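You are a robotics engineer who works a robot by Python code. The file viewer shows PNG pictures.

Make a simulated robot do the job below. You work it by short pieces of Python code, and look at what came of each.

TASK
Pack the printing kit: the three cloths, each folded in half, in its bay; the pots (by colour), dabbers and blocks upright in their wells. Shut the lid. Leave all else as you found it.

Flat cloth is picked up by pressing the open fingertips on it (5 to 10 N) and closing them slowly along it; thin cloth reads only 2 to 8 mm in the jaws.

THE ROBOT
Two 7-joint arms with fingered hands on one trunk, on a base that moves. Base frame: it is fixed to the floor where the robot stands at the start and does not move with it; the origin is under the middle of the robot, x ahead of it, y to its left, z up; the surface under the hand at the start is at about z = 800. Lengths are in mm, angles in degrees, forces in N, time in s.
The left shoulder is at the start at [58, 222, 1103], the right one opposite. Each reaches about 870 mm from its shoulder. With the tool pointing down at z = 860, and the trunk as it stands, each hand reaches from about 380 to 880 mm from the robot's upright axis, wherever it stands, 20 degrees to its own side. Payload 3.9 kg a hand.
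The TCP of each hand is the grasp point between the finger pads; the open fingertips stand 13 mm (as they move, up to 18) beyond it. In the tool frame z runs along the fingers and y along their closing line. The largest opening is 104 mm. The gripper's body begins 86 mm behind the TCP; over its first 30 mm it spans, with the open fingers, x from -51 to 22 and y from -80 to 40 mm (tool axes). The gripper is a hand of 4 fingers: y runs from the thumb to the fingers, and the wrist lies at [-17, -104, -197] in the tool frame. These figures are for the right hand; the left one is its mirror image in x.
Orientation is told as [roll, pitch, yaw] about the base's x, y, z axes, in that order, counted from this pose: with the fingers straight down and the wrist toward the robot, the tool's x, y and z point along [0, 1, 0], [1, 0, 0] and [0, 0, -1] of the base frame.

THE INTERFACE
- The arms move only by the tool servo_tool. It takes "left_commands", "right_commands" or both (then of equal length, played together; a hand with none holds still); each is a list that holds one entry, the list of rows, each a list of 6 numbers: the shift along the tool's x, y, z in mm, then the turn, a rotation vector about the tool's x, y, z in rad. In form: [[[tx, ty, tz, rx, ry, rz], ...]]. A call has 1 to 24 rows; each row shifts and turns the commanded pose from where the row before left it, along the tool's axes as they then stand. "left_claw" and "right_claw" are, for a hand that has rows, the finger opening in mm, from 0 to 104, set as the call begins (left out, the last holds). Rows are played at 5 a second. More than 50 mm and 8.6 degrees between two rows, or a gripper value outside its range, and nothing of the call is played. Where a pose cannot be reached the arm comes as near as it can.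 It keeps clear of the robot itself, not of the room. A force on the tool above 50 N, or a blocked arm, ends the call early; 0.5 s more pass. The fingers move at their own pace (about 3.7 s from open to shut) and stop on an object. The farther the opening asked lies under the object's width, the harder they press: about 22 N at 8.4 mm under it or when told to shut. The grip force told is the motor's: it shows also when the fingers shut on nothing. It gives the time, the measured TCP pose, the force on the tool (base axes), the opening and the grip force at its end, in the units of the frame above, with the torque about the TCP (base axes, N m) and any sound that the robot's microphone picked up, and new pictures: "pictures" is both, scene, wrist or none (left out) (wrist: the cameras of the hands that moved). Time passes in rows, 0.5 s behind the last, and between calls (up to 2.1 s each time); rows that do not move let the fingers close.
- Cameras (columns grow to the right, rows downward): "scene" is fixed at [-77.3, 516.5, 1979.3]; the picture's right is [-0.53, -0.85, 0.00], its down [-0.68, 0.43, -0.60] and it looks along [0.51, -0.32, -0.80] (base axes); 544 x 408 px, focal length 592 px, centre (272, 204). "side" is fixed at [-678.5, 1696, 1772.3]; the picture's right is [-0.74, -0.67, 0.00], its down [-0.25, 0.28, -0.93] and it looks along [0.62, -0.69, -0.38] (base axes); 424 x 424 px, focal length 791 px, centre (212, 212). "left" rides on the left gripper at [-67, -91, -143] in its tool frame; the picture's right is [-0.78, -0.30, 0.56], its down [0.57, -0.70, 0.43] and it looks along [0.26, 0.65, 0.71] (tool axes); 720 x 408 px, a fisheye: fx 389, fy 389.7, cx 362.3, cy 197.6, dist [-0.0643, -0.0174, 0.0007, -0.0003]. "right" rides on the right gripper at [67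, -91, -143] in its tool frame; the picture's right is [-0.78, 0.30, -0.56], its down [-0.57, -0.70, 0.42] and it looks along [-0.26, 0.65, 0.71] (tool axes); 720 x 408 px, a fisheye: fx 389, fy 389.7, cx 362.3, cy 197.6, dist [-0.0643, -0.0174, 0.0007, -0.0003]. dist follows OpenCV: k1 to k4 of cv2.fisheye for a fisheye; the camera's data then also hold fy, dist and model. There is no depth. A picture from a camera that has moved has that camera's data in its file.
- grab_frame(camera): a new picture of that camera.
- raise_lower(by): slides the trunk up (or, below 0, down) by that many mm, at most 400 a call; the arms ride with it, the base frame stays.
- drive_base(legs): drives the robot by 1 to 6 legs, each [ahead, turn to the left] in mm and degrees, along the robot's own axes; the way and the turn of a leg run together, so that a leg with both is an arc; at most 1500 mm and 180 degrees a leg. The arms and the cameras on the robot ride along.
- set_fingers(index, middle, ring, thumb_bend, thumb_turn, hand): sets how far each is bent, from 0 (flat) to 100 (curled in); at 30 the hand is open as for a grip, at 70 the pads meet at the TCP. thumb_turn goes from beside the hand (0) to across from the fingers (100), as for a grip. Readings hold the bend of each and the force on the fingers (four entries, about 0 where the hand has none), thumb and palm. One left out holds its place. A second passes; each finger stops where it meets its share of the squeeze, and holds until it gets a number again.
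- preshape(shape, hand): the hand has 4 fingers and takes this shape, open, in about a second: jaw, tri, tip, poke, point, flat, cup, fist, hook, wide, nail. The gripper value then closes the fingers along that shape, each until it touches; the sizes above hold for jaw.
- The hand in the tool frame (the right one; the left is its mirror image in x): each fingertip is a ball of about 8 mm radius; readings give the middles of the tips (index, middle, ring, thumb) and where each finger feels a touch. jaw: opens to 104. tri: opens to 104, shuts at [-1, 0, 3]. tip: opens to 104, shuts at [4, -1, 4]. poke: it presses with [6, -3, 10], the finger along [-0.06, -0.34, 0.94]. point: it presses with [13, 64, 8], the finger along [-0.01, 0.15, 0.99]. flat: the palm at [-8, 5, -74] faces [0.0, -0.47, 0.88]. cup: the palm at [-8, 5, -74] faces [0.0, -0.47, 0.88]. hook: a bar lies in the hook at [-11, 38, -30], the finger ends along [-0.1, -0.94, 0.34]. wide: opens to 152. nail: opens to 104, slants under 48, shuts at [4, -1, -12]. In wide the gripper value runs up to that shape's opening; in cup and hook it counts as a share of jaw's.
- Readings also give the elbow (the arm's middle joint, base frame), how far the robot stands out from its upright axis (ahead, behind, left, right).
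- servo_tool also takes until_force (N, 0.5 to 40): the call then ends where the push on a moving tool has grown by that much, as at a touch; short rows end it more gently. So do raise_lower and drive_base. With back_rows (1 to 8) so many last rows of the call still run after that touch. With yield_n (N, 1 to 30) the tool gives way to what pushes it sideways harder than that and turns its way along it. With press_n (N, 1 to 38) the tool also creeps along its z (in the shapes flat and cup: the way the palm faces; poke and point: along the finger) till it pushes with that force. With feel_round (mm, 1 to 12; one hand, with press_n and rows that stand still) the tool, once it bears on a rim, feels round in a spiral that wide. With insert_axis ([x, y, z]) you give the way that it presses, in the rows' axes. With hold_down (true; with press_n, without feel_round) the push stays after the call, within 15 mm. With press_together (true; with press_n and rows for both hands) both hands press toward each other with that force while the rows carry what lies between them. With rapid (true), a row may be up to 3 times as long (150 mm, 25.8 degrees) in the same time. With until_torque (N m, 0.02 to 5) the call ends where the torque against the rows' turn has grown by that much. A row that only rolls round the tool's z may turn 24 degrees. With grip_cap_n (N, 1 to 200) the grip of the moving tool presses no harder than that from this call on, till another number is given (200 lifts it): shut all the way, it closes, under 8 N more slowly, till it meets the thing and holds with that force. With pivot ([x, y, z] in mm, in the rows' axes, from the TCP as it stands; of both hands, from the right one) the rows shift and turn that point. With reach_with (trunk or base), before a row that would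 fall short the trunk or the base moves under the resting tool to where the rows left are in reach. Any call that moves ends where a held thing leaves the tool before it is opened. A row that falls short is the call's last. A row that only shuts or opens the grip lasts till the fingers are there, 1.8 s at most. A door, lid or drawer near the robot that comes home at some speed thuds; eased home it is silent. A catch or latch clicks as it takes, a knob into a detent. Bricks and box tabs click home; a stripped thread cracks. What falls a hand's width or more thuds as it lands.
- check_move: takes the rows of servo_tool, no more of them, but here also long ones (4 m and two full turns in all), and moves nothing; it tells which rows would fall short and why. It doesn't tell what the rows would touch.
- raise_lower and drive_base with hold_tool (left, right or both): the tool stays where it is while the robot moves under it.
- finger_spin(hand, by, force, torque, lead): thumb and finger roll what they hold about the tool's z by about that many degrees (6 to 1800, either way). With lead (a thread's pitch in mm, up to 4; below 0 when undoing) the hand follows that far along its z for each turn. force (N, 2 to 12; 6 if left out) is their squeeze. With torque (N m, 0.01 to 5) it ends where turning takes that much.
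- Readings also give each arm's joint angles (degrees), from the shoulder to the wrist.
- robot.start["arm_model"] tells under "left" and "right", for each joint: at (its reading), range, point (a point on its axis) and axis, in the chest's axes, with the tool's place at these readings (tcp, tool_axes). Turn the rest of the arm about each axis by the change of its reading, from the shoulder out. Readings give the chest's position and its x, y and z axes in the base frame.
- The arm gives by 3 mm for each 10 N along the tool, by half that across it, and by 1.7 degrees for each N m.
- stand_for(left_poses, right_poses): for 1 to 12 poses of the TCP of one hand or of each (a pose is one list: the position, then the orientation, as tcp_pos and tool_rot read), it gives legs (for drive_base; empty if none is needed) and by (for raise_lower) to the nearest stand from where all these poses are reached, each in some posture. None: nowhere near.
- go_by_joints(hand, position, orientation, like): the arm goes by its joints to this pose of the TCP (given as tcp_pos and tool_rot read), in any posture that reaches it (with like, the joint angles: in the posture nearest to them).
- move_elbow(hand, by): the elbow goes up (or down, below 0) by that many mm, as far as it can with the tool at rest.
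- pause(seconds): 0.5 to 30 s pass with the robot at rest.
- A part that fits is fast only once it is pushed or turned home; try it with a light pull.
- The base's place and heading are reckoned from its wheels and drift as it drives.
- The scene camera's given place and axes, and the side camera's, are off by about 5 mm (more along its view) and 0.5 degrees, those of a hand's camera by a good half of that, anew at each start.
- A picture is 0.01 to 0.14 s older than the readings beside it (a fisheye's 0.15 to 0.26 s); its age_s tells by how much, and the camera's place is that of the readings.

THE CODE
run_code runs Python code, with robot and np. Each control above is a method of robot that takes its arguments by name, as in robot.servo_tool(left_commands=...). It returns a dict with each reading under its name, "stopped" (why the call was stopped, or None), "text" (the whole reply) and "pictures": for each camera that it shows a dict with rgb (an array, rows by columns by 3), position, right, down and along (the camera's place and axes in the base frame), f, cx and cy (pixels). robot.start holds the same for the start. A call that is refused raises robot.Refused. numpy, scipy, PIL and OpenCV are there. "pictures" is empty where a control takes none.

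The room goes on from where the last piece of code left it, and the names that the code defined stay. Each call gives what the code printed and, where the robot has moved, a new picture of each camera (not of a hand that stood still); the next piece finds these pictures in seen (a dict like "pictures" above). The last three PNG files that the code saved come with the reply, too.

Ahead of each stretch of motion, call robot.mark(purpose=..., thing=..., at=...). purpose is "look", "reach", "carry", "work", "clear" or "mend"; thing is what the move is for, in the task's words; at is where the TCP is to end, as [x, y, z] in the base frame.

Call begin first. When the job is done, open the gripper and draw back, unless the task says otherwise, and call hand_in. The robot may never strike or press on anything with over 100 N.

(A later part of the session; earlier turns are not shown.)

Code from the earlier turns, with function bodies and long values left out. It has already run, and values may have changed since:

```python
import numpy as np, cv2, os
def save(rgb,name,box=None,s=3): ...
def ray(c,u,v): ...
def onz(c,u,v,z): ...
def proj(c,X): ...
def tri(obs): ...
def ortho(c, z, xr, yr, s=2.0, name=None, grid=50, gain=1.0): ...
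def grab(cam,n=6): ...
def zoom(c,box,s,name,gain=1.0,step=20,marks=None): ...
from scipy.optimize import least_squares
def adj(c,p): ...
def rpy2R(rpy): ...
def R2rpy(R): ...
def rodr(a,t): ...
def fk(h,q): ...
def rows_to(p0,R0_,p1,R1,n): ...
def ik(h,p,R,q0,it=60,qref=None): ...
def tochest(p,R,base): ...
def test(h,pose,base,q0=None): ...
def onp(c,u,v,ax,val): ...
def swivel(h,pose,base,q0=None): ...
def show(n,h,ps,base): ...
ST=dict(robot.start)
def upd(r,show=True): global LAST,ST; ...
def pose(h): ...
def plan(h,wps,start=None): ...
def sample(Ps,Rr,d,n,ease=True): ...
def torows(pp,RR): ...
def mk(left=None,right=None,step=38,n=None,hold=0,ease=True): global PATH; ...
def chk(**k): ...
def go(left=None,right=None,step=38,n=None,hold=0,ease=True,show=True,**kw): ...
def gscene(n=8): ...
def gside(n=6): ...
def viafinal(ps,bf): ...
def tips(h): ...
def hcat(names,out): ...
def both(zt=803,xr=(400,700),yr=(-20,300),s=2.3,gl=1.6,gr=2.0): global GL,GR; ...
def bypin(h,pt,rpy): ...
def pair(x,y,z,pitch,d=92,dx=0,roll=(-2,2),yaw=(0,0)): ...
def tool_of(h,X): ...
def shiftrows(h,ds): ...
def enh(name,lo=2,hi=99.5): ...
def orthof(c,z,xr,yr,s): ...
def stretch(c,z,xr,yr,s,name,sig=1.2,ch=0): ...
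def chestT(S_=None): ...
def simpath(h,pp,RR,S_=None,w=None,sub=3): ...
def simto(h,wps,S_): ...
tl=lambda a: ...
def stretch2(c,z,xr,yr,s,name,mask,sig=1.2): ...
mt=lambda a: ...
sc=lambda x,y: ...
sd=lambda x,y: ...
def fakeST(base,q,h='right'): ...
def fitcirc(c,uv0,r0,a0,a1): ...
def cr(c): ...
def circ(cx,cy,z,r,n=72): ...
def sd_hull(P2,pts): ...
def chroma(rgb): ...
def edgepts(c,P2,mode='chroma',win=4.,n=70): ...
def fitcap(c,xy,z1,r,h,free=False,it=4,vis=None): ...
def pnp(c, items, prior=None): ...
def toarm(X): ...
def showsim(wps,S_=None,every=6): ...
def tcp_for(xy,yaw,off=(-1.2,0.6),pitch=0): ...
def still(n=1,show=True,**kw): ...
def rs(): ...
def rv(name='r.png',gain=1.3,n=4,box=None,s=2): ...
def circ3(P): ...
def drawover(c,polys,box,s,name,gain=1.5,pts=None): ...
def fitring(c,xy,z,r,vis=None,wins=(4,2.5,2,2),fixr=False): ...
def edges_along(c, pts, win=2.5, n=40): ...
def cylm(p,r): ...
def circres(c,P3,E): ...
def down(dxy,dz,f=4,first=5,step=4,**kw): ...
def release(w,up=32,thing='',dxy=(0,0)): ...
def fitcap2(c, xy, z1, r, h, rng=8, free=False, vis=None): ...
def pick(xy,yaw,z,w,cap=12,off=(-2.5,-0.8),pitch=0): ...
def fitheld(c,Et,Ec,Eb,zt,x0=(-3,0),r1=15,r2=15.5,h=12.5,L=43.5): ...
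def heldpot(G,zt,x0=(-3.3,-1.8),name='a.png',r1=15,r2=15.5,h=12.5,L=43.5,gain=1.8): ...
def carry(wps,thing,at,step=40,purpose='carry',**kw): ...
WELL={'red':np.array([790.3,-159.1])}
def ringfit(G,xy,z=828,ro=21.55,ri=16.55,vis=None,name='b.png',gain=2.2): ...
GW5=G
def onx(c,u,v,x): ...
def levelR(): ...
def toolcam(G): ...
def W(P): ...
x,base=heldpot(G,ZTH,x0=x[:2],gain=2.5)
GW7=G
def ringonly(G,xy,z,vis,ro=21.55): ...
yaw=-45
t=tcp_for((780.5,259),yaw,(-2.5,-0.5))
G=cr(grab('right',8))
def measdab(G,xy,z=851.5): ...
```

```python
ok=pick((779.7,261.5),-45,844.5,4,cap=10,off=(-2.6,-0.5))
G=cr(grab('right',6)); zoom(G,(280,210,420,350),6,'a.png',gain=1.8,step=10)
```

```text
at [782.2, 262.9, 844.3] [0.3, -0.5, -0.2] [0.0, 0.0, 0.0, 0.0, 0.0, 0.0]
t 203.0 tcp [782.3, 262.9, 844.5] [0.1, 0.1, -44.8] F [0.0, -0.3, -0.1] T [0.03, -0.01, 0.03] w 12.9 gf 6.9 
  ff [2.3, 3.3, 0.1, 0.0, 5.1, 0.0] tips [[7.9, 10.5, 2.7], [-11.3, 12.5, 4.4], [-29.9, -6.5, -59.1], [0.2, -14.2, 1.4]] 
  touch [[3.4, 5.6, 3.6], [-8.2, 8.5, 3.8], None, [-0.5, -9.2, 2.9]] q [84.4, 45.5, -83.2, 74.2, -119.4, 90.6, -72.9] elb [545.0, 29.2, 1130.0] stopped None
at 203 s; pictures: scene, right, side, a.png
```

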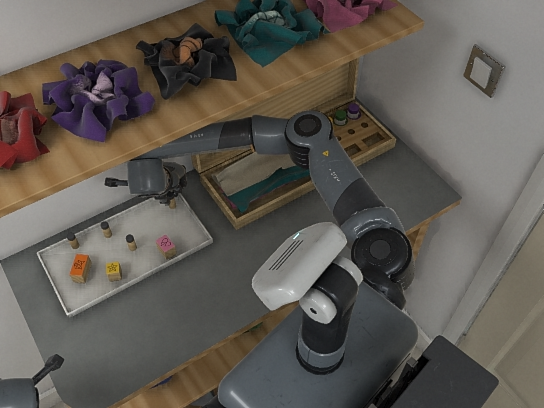

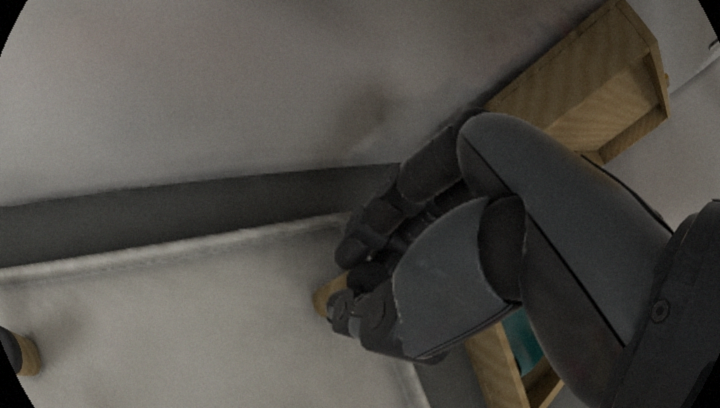

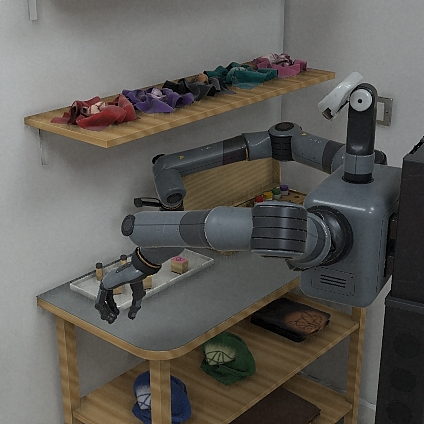

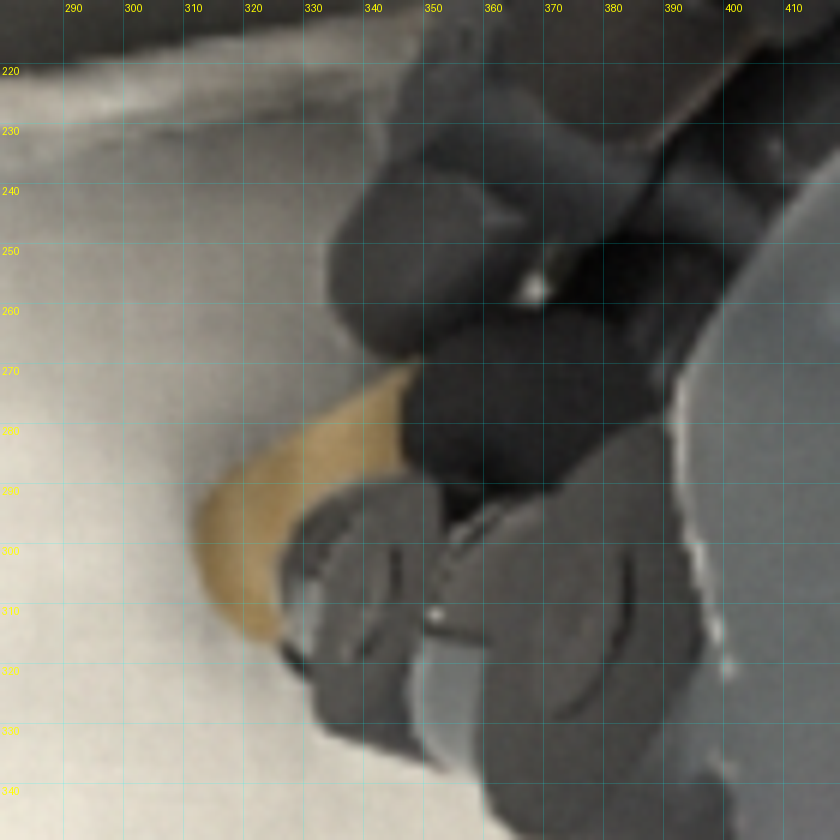

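```python
def helddab(G,zt,x0=(-3.5,-1),name='a.png',gain=1.8,L=44,r=9):
    c=toolcam(G); x=np.array([*x0,0,0],float)
    for it,win in enumerate((4,2.5,2)):
        cc=lambda d,x:circ(x[0]+x[2]*d,x[1]+x[3]*d,zt+d,r)
        Eb,_=edgepts(c,proj(c,np.vstack([cc(0,x),cc(L,x)])),win=win,n=120); cb=proj(c,np.array([x[0]+x[2]*L,x[1]+x[3]*L,zt+L]))
        Eb=Eb[(Eb[:,0]<cb[0]-4)|((Eb[:,1]<cb[1]-8)&(Eb[:,0]<342))]
        Ec,_=edgepts(c,proj(c,cc(9.5,x)),win=min(win,2.5),n=70); cm=proj(c,np.array([x[0],x[1],zt+9.5])); Ec=Ec[(Ec[:,0]<cm[0]-12)&(Ec[:,1]<287)&(Ec[:,1]>272)]
        s=least_squares(lambda p:np.r_[circres(c,np.vstack([cc(0,p),cc(L,p)]),Eb),circres(c,cc(9.5,p),Ec) if len(Ec) else [],p[2:]*3],x,loss='cauchy',f_scale=.5); x=s.x
    drawover(c,[cc(0,x),cc(9.5,x),cc(L,x)],(280,240,400,340),6,name,gain=gain,pts=np.vstack([Eb,Ec]))
    base=np.array([x[0]+x[2]*L,x[1]+x[3]*L,zt+L])
    print('held: top',np.round(x[:2],1),'tilt deg',np.round(np.degrees(x[2:]),1),'base',np.round(base,1),'err',np.median(np.abs(s.fun)).round(2)); return x,base
ZTH=ST['right_tcp_pos'][2]-851.2
x,base=helddab(G,ZTH); print(circ3(np.array(ST['right_fingertips'])[[0,1,3]]))
DW=[np.array(v) for v in [(740.8,-160.6),(741.6,-206.2),(742.9,-252.0),(744.6,-297.4)]]
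yaw=-42; t=tcp_for(DW[0],yaw,base[:2]); p,R=pose('right')
carry([[p[0],p[1],880,0,0,-45],[770,225,903,0,0,-45],[745,0,905,0,0,-43],[742,-120,898,0,0,-42],[*t,880,0,0,yaw]],'first dabber',[*t,845])
```

```text
held: top [-4.6 -0.1] tilt deg [-0.3 -1.8] base [-4.9 -1.5 37.3] err 0.17
(array([-2.9,  0.3]), np.float64(14.826496702064347))
check: ['every row is in reach']
elbow min y -194 max z 1197 max x 544 fe max z 1139 q end [  73.  109.  -89.   95. -109.   57. -109.]
t 206.1 tcp [742.0, -158.0, 881.2] [-0.1, -0.2, -42.3] F [0.1, -0.2, -0.3] T [0.01, -0.01, 0.02] w 10.2 gf 7.4 
  ff [2.6, 4.6, 0.0, 0.1, 6.0, 0.1] tips [[8.1, 8.6, 3.3], [-11.0, 12.6, 3.1], [-30.0, -4.0, -64.5], [-0.2, -14.1, 3.4]] 
  touch [[3.7, 5.3, 3.5], [-8.5, 7.3, 3.7], None, [-1.9, -10.0, 2.7]] q [69.8, 109.1, -85.0, 95.4, -109.4, 57.4, -108.7] elb [346.2, -194.8, 1195.8] stopped None
at 206 s; pictures: scene, right, side, a.png
```

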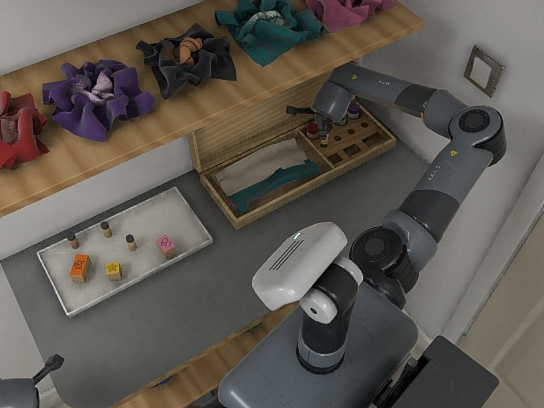

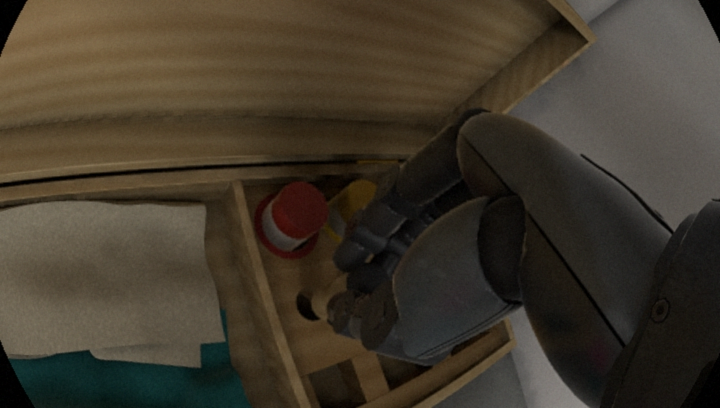

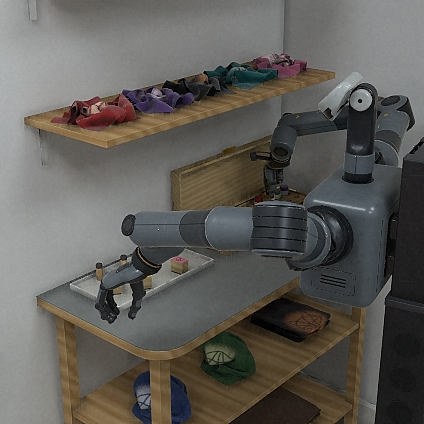

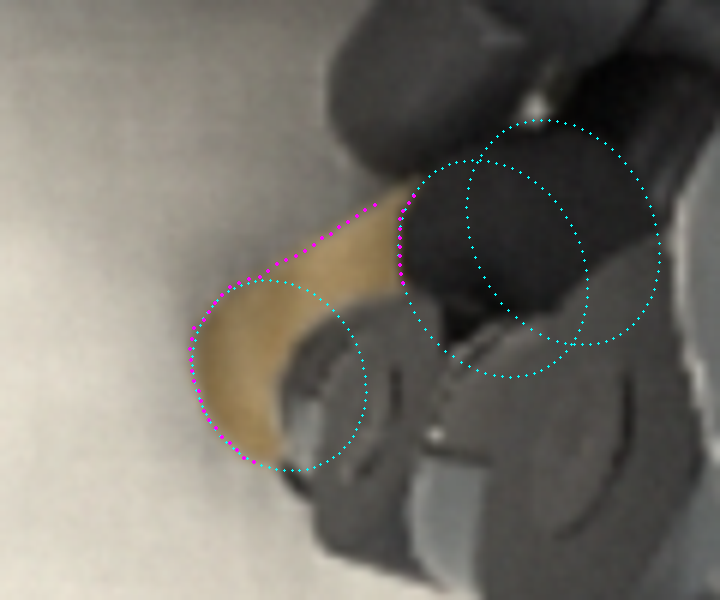

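```python
G=cr(grab('right',10)); x,base=helddab(G,ZTH,x0=x[:2],gain=2.2)
def holefit(G,xy,z=827.7,r=10,name='b.png',gain=2.2):
    c=toolcam(G); cb=proj(c,base); p_=np.array(xy,float)
    Pd=proj(c,np.vstack([circ(x[0],x[1],ZTH,9),circ(*base,9)]))
    for win in (4,2.5,2):
        Eo,_=edgepts(G,proj(G,circ(*p_,z,r)),win=win,n=70)
        Eo=Eo[(sd_hull(Pd,Eo)>2.0)&(Eo[:,0]<322)]
        s=least_squares(lambda p:circres(G,circ(*p,z,r),Eo),p_,loss='cauchy',f_scale=.5); p_=s.x
    drawover(G,[circ(*p_,z,r)],(200,220,410,400),4.5,name,gain=gain,pts=Eo)
    print('hole',np.round(p_,1),len(Eo),np.median(np.abs(s.fun)).round(2)); return p_
w=holefit(G,DW[0])
print('base',W([base]),'d',w-W([base])[0][:2])
for k in ('red','yellow'):
    q,e,E=fitcap2(G,WELL[k],851.5,15,12.5,free=True,rng=4); print(k,np.round(q,1),round(e,2))
```

```text
held: top [-4.9 -0.3] tilt deg [-0.4 -3.5] base [-5.2 -3.  37.3] err 0.15
hole [ 740.2 -160.8] 44 0.18
base [[ 736.3 -159.8  843.9]] d [ 3.9 -0.9]
red [ 791.8 -160.    15.6   11.7] 0.31
yellow [ 793.6 -207.2   14.6   13.8] 0.61
at 206 s; pictures: a.png, b.png
```

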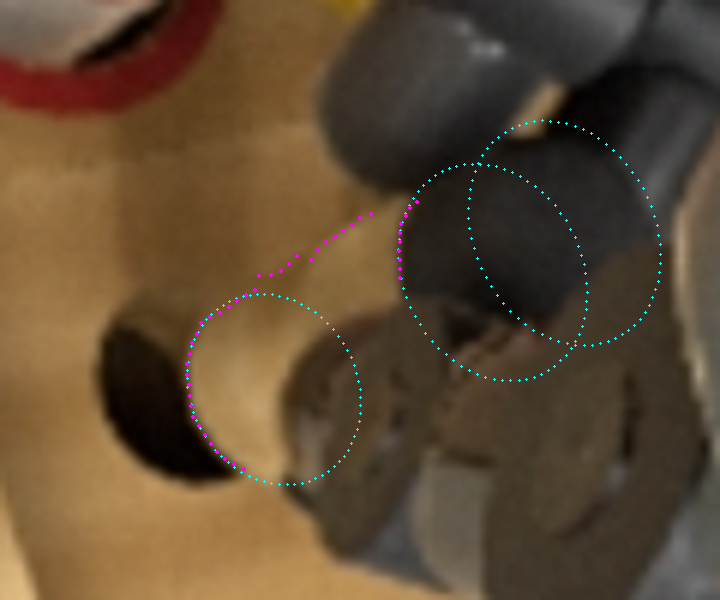

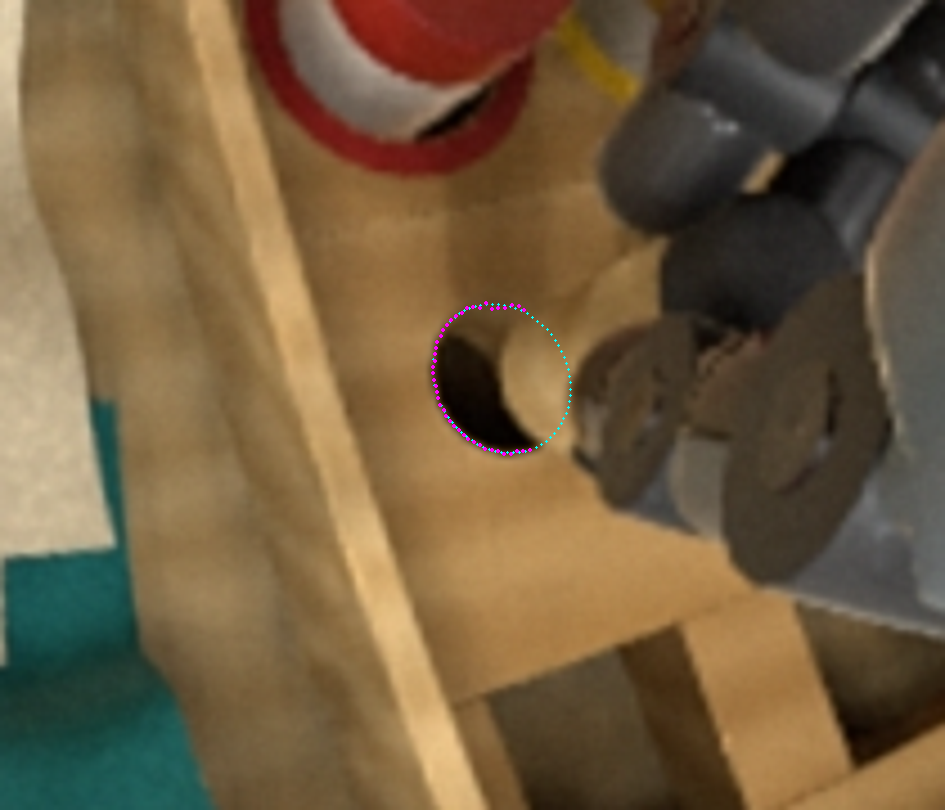

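```python
DW[0]=w.copy()
d=w-W([base])[0][:2]-(levelR()@np.array([0,0.3,0]))[:2]; print(d)
down(d,40,f=3,first=7); rs()
```

```text
[ 3.7 -0.7]
t 208.8 tcp [746.0, -158.7, 846.0] [-0.1, -0.2, -42.4] F [-0.3, -0.3, 0.8] T [0.03, -0.01, 0.02] w 9.8 gf 8.4 
  ff [2.6, 5.2, 0.0, 0.0, 6.6, 0.1] tips [[8.1, 8.6, 3.3], [-11.0, 12.6, 3.1], [-30.0, -4.0, -64.5], [-0.2, -14.1, 3.4]] 
  touch [[3.4, 4.4, 2.5], [-8.3, 6.5, 3.9], None, [-2.3, -9.5, 3.2]] q [66.8, 105.8, -86.2, 93.5, -111.9, 54.0, -105.3] elb [361.2, -192.9, 1185.9] stopped stopped in row 10 (right hand): the force on the tool changed by as much as was asked; the commanded pose now lies on the row's line, as far along as the tool got
  >> stopped in row 10 (right hand): the force on the tool changed by as much as was asked; the commanded pose now lies on the row's line, as far along as the tool got
at 209 s; pictures: scene, right, side
```

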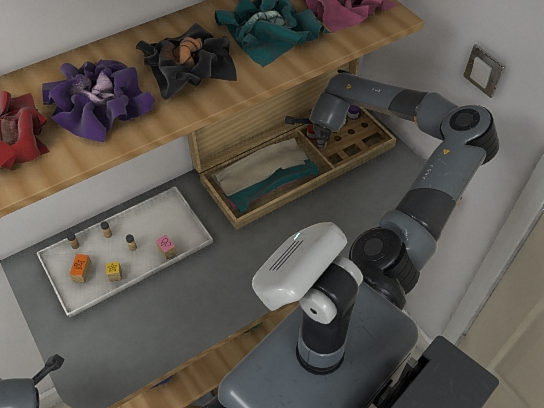

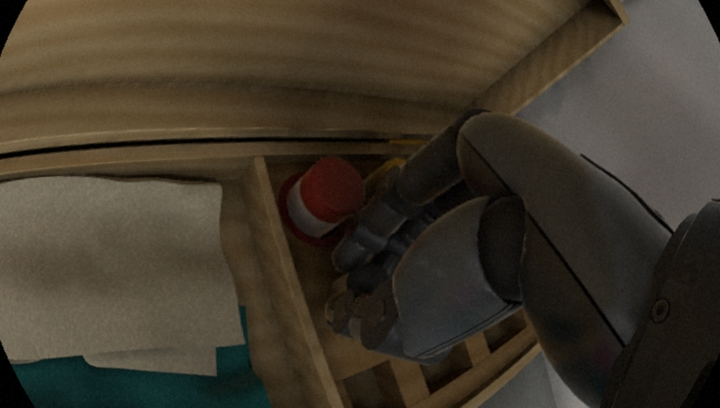

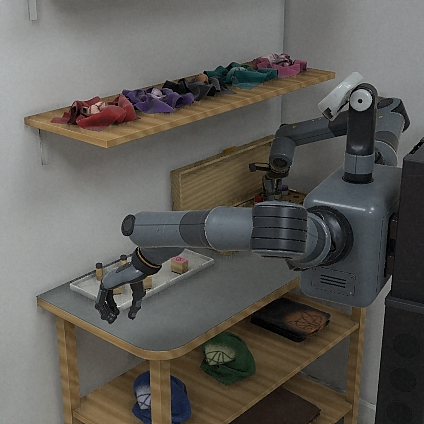

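```python
release(22,36,'first dabber'); print(ST['right_tcp_pos'],ST['right_wrist_force'],ST['right_finger forces'])
yaw=-40; t=tcp_for((715.3,393),yaw,(-3,-0.5))
carry([[738,-110,895,0,0,-42],[725,120,898,0,0,-41],[718,345,889,0,0,-40],[*t,876,0,0,yaw]],'second dabber',[*t,845],purpose='reach',right_claw=33)
```

```text
[746.1, -158.5, 881.8] [0.2, -0.3, -0.2] [0.0, 0.0, 0.0, 0.0, 0.0, 0.0]
check: ['every row is in reach']
elbow min y -194 max z 1196 max x 548 fe max z 1131 q end [  88.   28.  -77.   69. -121.  100.  -70.]
t 214.5 tcp [716.8, 395.1, 876.4] [0.0, 0.0, -40.0] F [0.1, -0.7, -0.3] T [0.07, -0.02, 0.04] w 31.9 gf 0.2 
  ff [0.0, 0.1, 0.1, 0.1, 0.1, 0.0] tips [[9.1, 23.5, 3.7], [-10.9, 26.1, 4.4], [-30.3, -6.6, -54.0], [-0.3, -25.5, 2.6]] 
  touch None q [88.7, 28.0, -77.8, 68.7, -120.8, 100.1, -69.5] elb [543.9, 121.0, 1129.0] stopped None
at 214 s; pictures: scene, right, side
```

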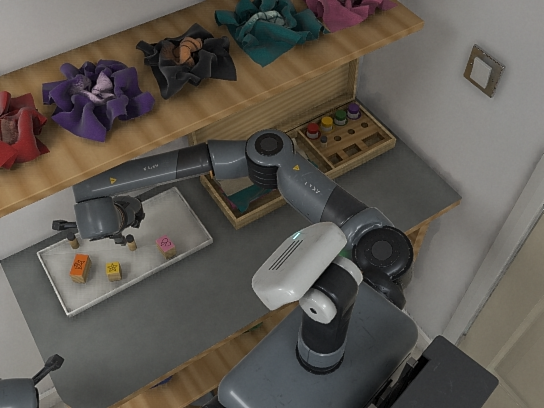

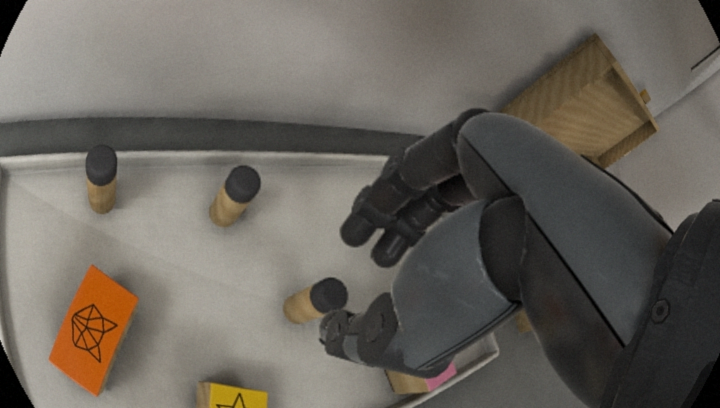

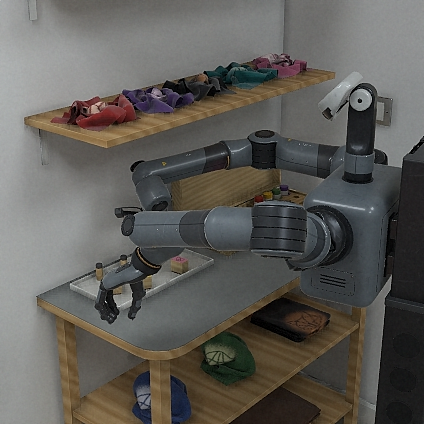

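```python
G=cr(grab('right',8)); PG=measdab(G,(715.3,393),851.2); GT5=G; STT5=dict(ST)
```

```text
849.2 [715.4 393.4   9.    9.7] 0.15
851.2 [715.1 394.7   8.8   9.8] 0.23
853.2 [714.8 396.    8.8   9.5] 0.16
[715.  394.7   9.    9.5] 0.24912375630805172 [-1.4 -1.2 25.2]
at 214 s; pictures: a.png
```

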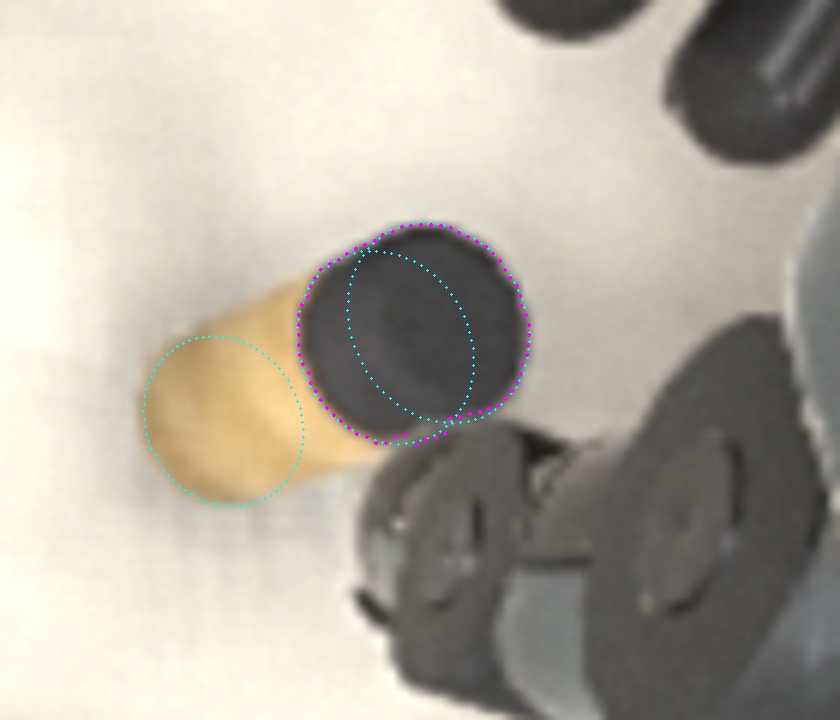

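```python
ok=pick((715.2,394.0),-40,844.5,4,cap=10,off=(-2.2,-0.5))
ff=ST['right_finger forces']
if ok and min(ff[0],ff[1],ff[4])>1.0:
    G=cr(grab('right',6)); ZTH=ST['right_tcp_pos'][2]-851; x,base=helddab(G,ZTH)
    yaw=-44; t=tcp_for(DW[1],yaw,base[:2]+[0,-0.7]); p,R=pose('right')
    carry([[p[0],p[1],882,0,0,-40],[716,360,905,0,0,-40],[715,60,906,0,0,-42],[720,-170,902,0,0,-44],[*t,880,0,0,yaw]],'second dabber',[*t,845])
```

```text
at [716.3, 395.1, 845.0] [0.1, -0.1, -0.1] [0.1, 0.0, 0.0, 0.0, 0.0, 0.1]
t 217.5 tcp [716.4, 395.3, 844.8] [0.1, 0.1, -39.9] F [0.0, -0.3, 0.0] T [0.03, -0.01, 0.02] w 10.0 gf 6.7 
  ff [2.8, 3.5, 0.1, 0.0, 5.9, 0.1] tips [[8.4, 9.4, 4.2], [-11.1, 11.5, 4.2], [-29.8, -7.1, -59.2], [-0.2, -15.9, 2.9]] 
  touch [[3.5, 6.0, 3.9], [-8.6, 7.7, 3.6], None, [-1.9, -8.8, 2.5]] q [86.4, 26.6, -79.3, 67.8, -122.1, 97.6, -68.1] elb [542.9, 123.9, 1114.0] stopped None
held: top [-4.  -0.5] tilt deg [ 0.3 -0.1] base [-3.7 -0.5 37.8] err 0.21
check: ['every row is in reach']
elbow min y -199 max z 1206 max x 547 fe max z 1140 q end [  68.  110.  -86.   89. -106.   53. -114.]
t 221.4 tcp [744.7, -204.7, 880.3] [-0.1, 0.0, -43.9] F [-0.1, -0.5, -0.6] T [0.04, -0.06, 0.03] w 10.7 gf 6.8 
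  ff [3.5, 4.2, 0.0, 0.1, 7.2, 0.0] tips [[8.4, 9.4, 4.2], [-11.1, 11.5, 4.2], [-29.4, -5.6, -64.4], [0.1, -14.9, 1.4]] 
  touch [[4.0, 6.0, 3.7], [-7.9, 7.8, 3.8], None, [-1.9, -8.8, 1.9]] q [63.4, 110.2, -81.4, 89.2, -105.2, 53.5, -114.7] elb [341.0, -197.1, 1194.9] stopped None
at 221 s; pictures: scene, right, side, a.png
```

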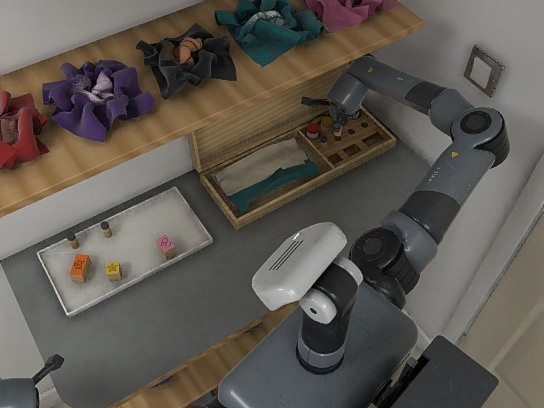

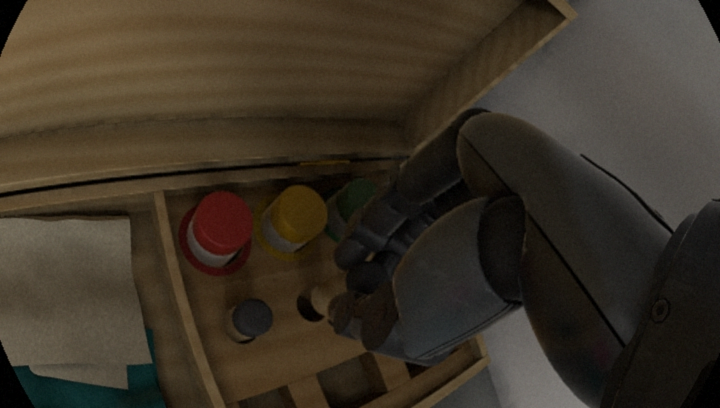

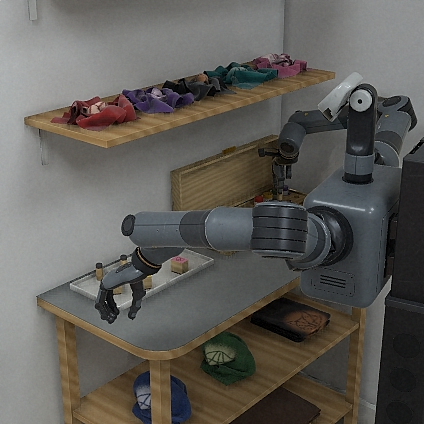

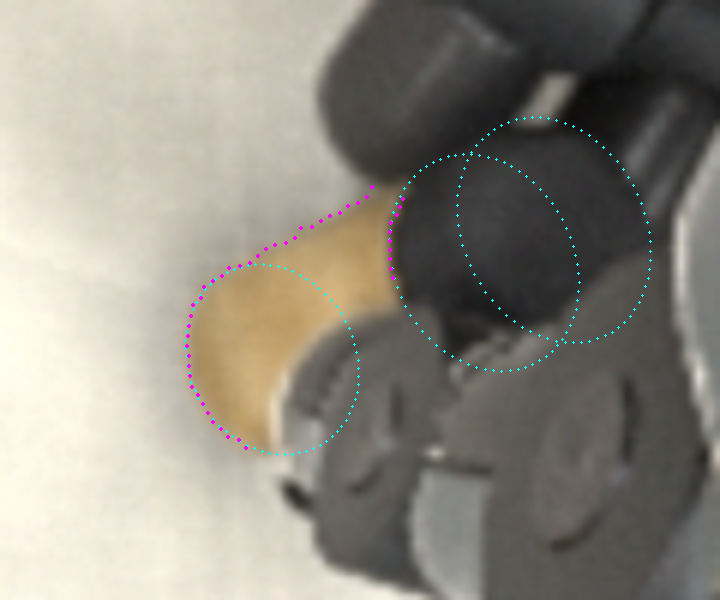

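```python
G=cr(grab('right',10)); x,base=helddab(G,ZTH,x0=x[:2],gain=2.2)
w=holefit(G,DW[1])
print('base',W([base]),'d',w-W([base])[0][:2])
```

```text
held: top [-4.6  0.4] tilt deg [ 0.8 -1. ] base [-4.  -0.3 37.8] err 0.18
hole [ 741.8 -207.1] 41 0.11
base [[ 741.7 -207.4  842.5]] d [0.2 0.3]
at 221 s; pictures: a.png, b.png
```

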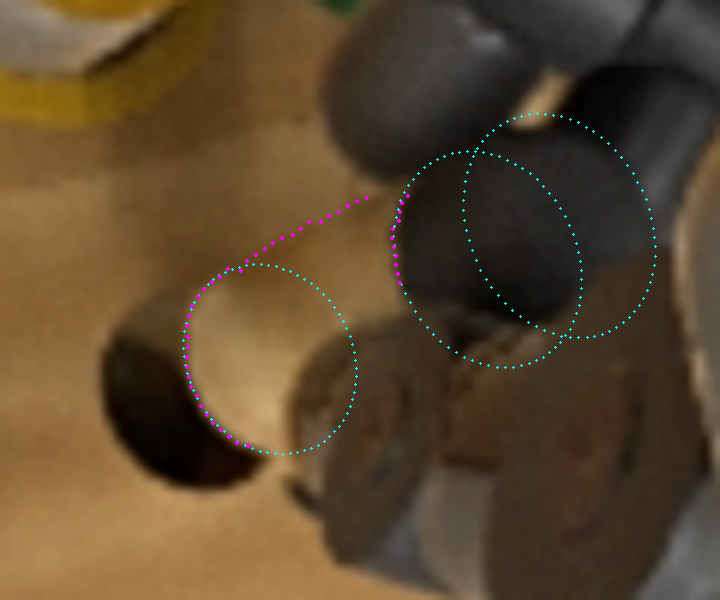

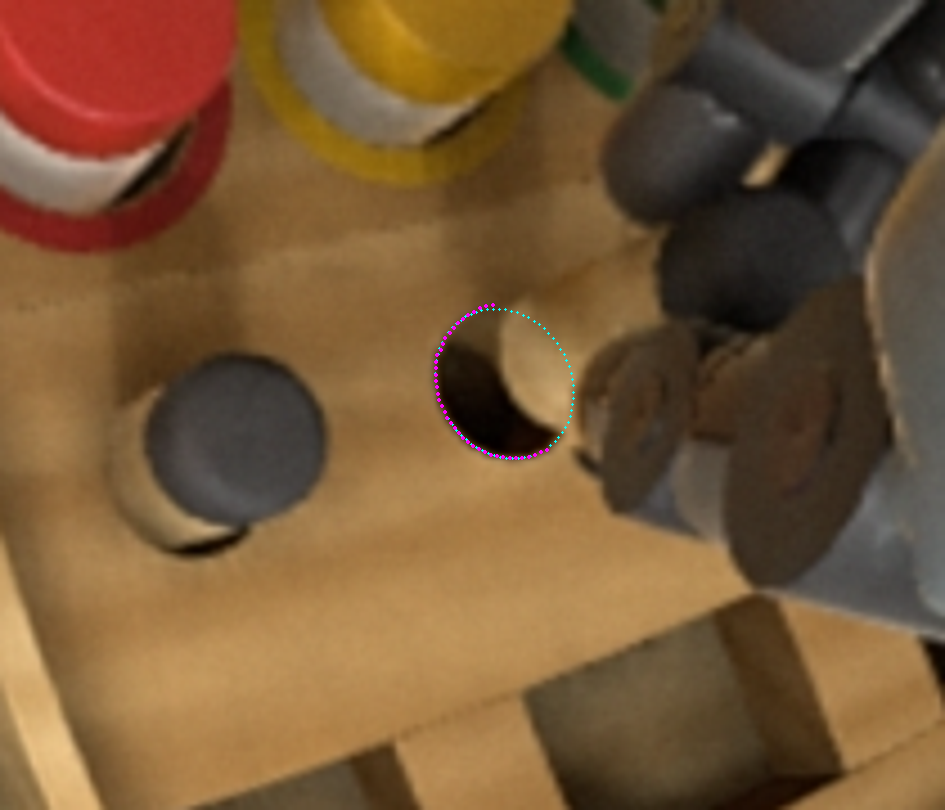

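```python
DW[1]=w.copy(); GW8=G; STW8=dict(ST)
down(w-W([base])[0][:2],39,f=3,first=7); rs()
if ST['right_tcp_pos'][2]<848:
    release(22,36,'second dabber'); print(ST['right_tcp_pos'],ST['right_wrist_force'],ST['right_finger forces'])
    yaw=-34; t=tcp_for((779.5,430.3),yaw,(-2.2,-0.5))
    carry([[742,-150,895,0,0,-43],[745,120,898,0,0,-39],[773,382,889,0,0,-35],[*t,876,0,0,yaw]],'third dabber',[*t,845],purpose='reach',right_claw=33)
```

```text
t 224.0 tcp [745.0, -204.9, 844.3] [-0.1, -0.1, -44.0] F [0.1, -0.3, 0.5] T [0.03, 0.0, 0.03] w 10.3 gf 8.9 
  ff [3.4, 4.6, 0.1, 0.1, 7.4, 0.1] tips [[8.4, 9.4, 4.2], [-11.1, 11.5, 4.2], [-29.4, -5.6, -64.4], [0.1, -14.9, 1.4]] 
  touch [[4.3, 6.6, 3.9], [-8.3, 7.0, 3.7], None, [-2.6, -9.0, 1.6]] q [60.5, 107.4, -82.7, 88.2, -107.8, 49.9, -110.9] elb [352.0, -196.0, 1186.0] stopped stopped in row 9 (right hand): the force on the tool changed by as much as was asked; the commanded pose now lies on the row's line, as far along as the tool got
  >> stopped in row 9 (right hand): the force on the tool changed by as much as was asked; the commanded pose now lies on the row's line, as far along as the tool got
[744.7, -204.1, 879.8] [0.0, -0.5, -0.3] [0.0, 0.1, 0.1, 0.1, 0.1, 0.1]
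check: ['every row is in reach']
elbow min y -197 max z 1197 max x 548 fe max z 1132 q end [  89.   17.  -73.   45. -127.   91.  -87.]
t 230.2 tcp [782.8, 431.8, 877.6] [0.2, 0.2, -34.3] F [-0.1, -0.5, -0.1] T [0.05, -0.03, 0.03] w 33.4 gf 0.1 
  ff [0.0, 0.0, 0.0, 0.1, 0.0, 0.1] tips [[8.9, 24.0, 3.7], [-11.9, 24.0, 4.1], [-29.1, -6.8, -53.6], [-0.2, -25.1, 2.5]] 
  touch None q [89.4, 17.0, -73.3, 44.5, -126.7, 91.3, -86.7] elb [530.0, 174.1, 1115.8] stopped None
at 230 s; pictures: scene, right, side
```

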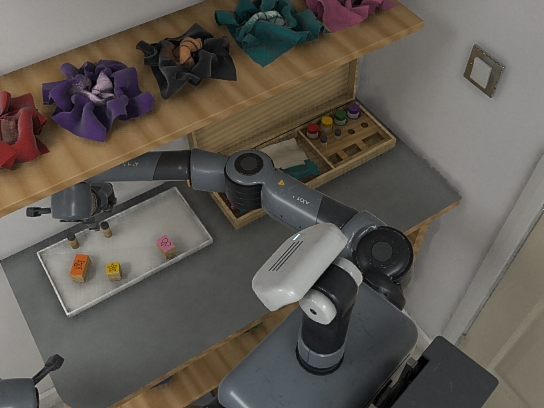

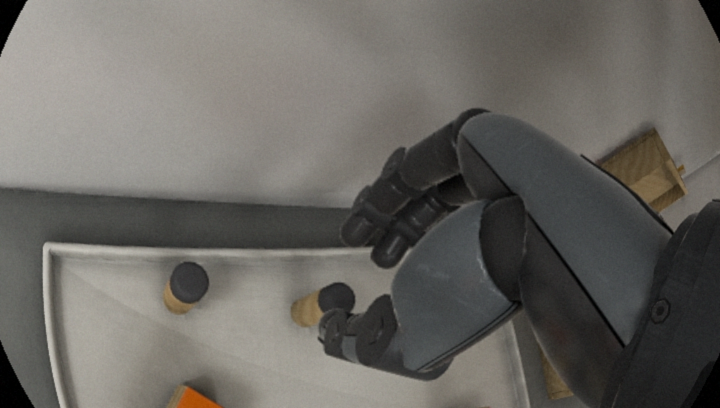

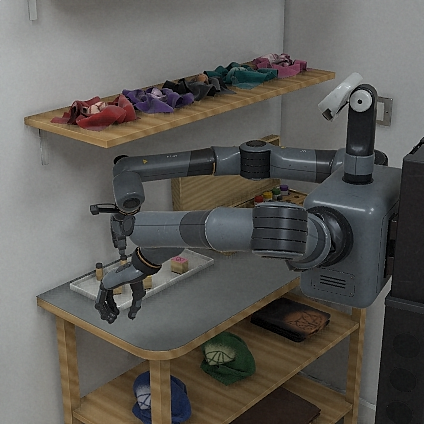

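```python
G=cr(grab('right',8)); PG=measdab(G,(779.5,430.3),850.3); GT6=G; STT6=dict(ST)
q,e,E=fitcap2(G,(790,510),850.3,9,9.5,free=True); print('d4',np.round(q,1),round(e,2))
```

```text
848.3 [779.1 424.5   8.9   9.7] 0.21
850.3 [778.8 425.7   8.7  10. ] 0.28
852.3 [778.4 427.1   8.7   9.6] 0.21
[778.7 425.9   9.    9.5] 0.3088307749597732 [-7.3  0.  27.3]
d4 [788.7 504.9   9.1   8.3] 0.11
at 230 s; pictures: a.png
```

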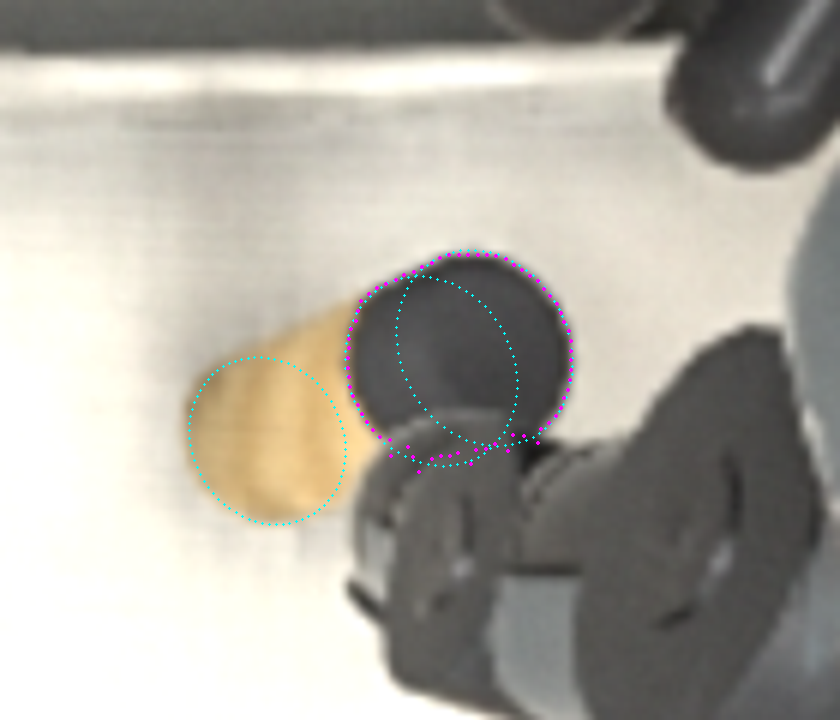

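```python
print(G.get('age_s'),G['position'])
upd(robot.pause(seconds=0.5),False); print(ST['right_tcp_pos'],ST['right_tool_rot'])
G=cr(grab('right',8)); print(G.get('age_s'),G['position']); PG=measdab(G,(779.5,428),850.3); GT6=G; STT6=dict(ST)
q,e,E=fitcap2(G,(790,508),850.3,9,9.5,free=True); print('d4',np.round(q,1),round(e,2))
```

```text
0.217 [ 745.5  537.  1020.6]
[782.9, 431.6, 877.5] [0.2, 0.2, -34.3]
0.226 [ 745.6  536.8 1020.5]
848.3 [778.3 425.7   9.1   9.2] 0.22
850.3 [778.  427.    9.    9.1] 0.22
852.3 [777.6 428.2   8.8   9.2] 0.21
[778.  426.9   9.    9.5] 0.2981435559936898 [-6.8 -1.3 27.2]
d4 [788.  505.8   9.1   8.2] 0.1
at 231 s; pictures: scene, side, a.png
```

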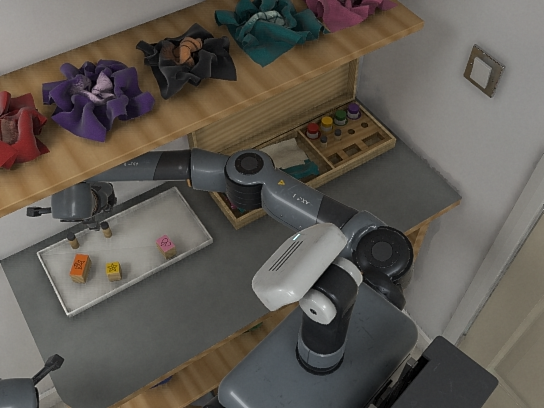

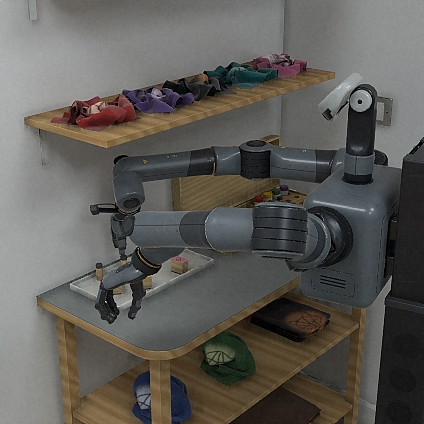

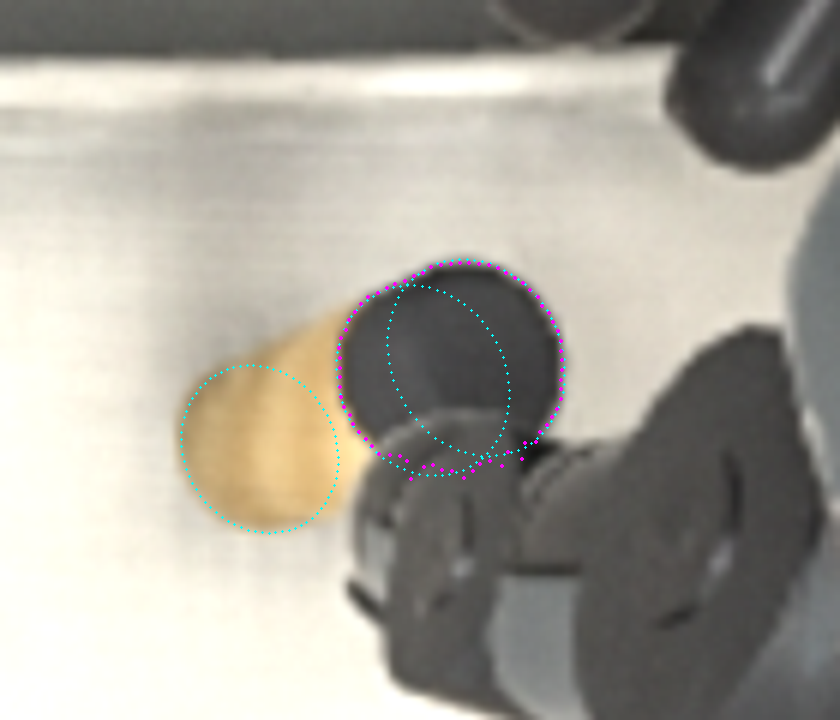

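```python
ok=pick((778.0,427.0),-34,844.0,4,cap=10,off=(-2.4,-0.5))
ff=ST['right_finger forces']
if ok and min(ff[0],ff[1],ff[4])>1.0:
    G=cr(grab('right',6)); ZTH=ST['right_tcp_pos'][2]-850.4; x,base=helddab(G,ZTH)
    yaw=-44; t=tcp_for(DW[2],yaw,base[:2]+[0,-0.3]); p,R=pose('right')
    carry([[p[0],p[1],882,0,0,-34],[768,390,905,0,0,-35],[725,70,906,0,0,-40],[720,-215,902,0,0,-44],[*t,880,0,0,yaw]],'third dabber',[*t,845],step=42,hold=1)
```

```text
at [780.2, 428.6, 843.1] [-0.1, 0.0, -0.3] [0.0, 0.0, 0.1, 0.0, 0.0, 0.1]
t 233.9 tcp [780.3, 428.9, 843.1] [-0.3, -0.3, -33.8] F [0.3, -0.3, -0.1] T [0.03, 0.02, 0.02] w 9.6 gf 7.4 
  ff [3.6, 3.9, 0.0, 0.0, 7.4, 0.0] tips [[7.8, 9.9, 4.2], [-10.9, 10.5, 4.0], [-30.0, -7.5, -59.2], [0.6, -16.4, 3.2]] 
  touch [[3.5, 4.9, 4.0], [-6.6, 4.9, 3.7], None, [-0.6, -10.4, 3.3]] q [86.9, 16.1, -75.2, 44.6, -127.8, 89.0, -85.1] elb [529.0, 174.0, 1101.1] stopped None
held: top [-2.9 -0.9] tilt deg [ 0.1 -2.5] base [-2.9 -2.8 36.7] err 0.2
check: ['every row is in reach']
elbow min y -200 max z 1208 max x 548 fe max z 1140 q end [  62.  111.  -84.   82.  -99.   48. -123.]
t 238.4 tcp [746.3, -252.1, 877.3] [0.2, 0.3, -43.9] F [-0.2, 0.2, -0.8] T [-0.06, -0.07, 0.0] w 8.4 gf 6.7 
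  ff [3.1, 3.7, 0.0, 0.0, 6.1, 0.1] tips [[7.8, 9.9, 4.2], [-10.9, 10.5, 4.0], [-30.0, -5.1, -63.8], [1.2, -15.6, 2.7]] 
  touch [[3.7, 6.1, 3.9], [-6.9, 6.1, 4.0], None, [-0.3, -10.1, 3.0]] q [57.1, 110.5, -79.1, 81.7, -98.5, 47.9, -123.5] elb [339.0, -198.0, 1192.9] stopped None
at 238 s; pictures: scene, right, side, a.png
```

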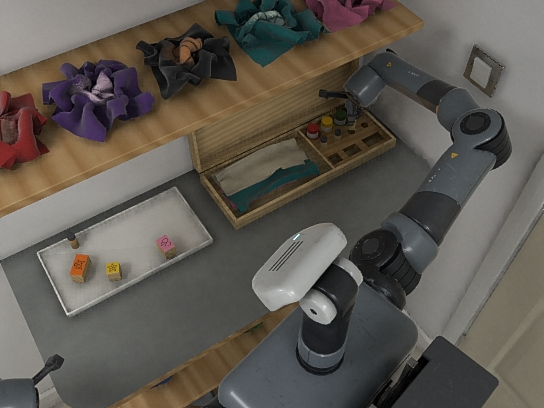

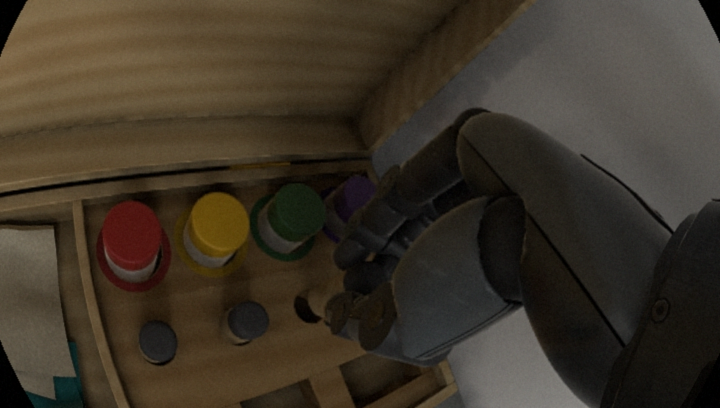

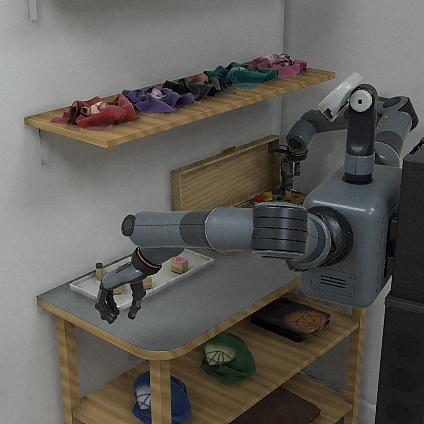

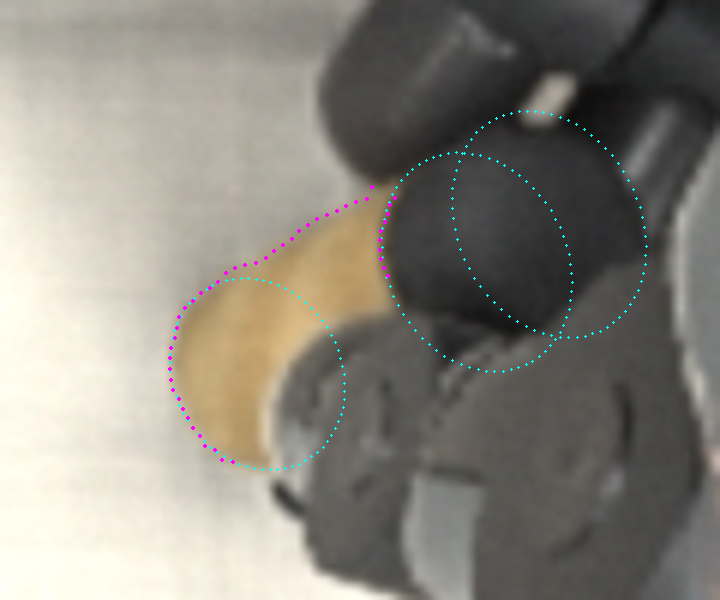

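```python
G=cr(grab('right',10)); x,base=helddab(G,ZTH,x0=x[:2],gain=2.2)
w=holefit(G,DW[2])
print('base',W([base]),'d',w-W([base])[0][:2])
```

```text
held: top [-3.  -1.5] tilt deg [ 1.1 -1.4] base [-2.2 -2.6 36.7] err 0.23
hole [ 743.2 -250.6] 43 0.16
base [[ 742.9 -251.8  840.6]] d [0.3 1.3]
at 238 s; pictures: a.png, b.png
```

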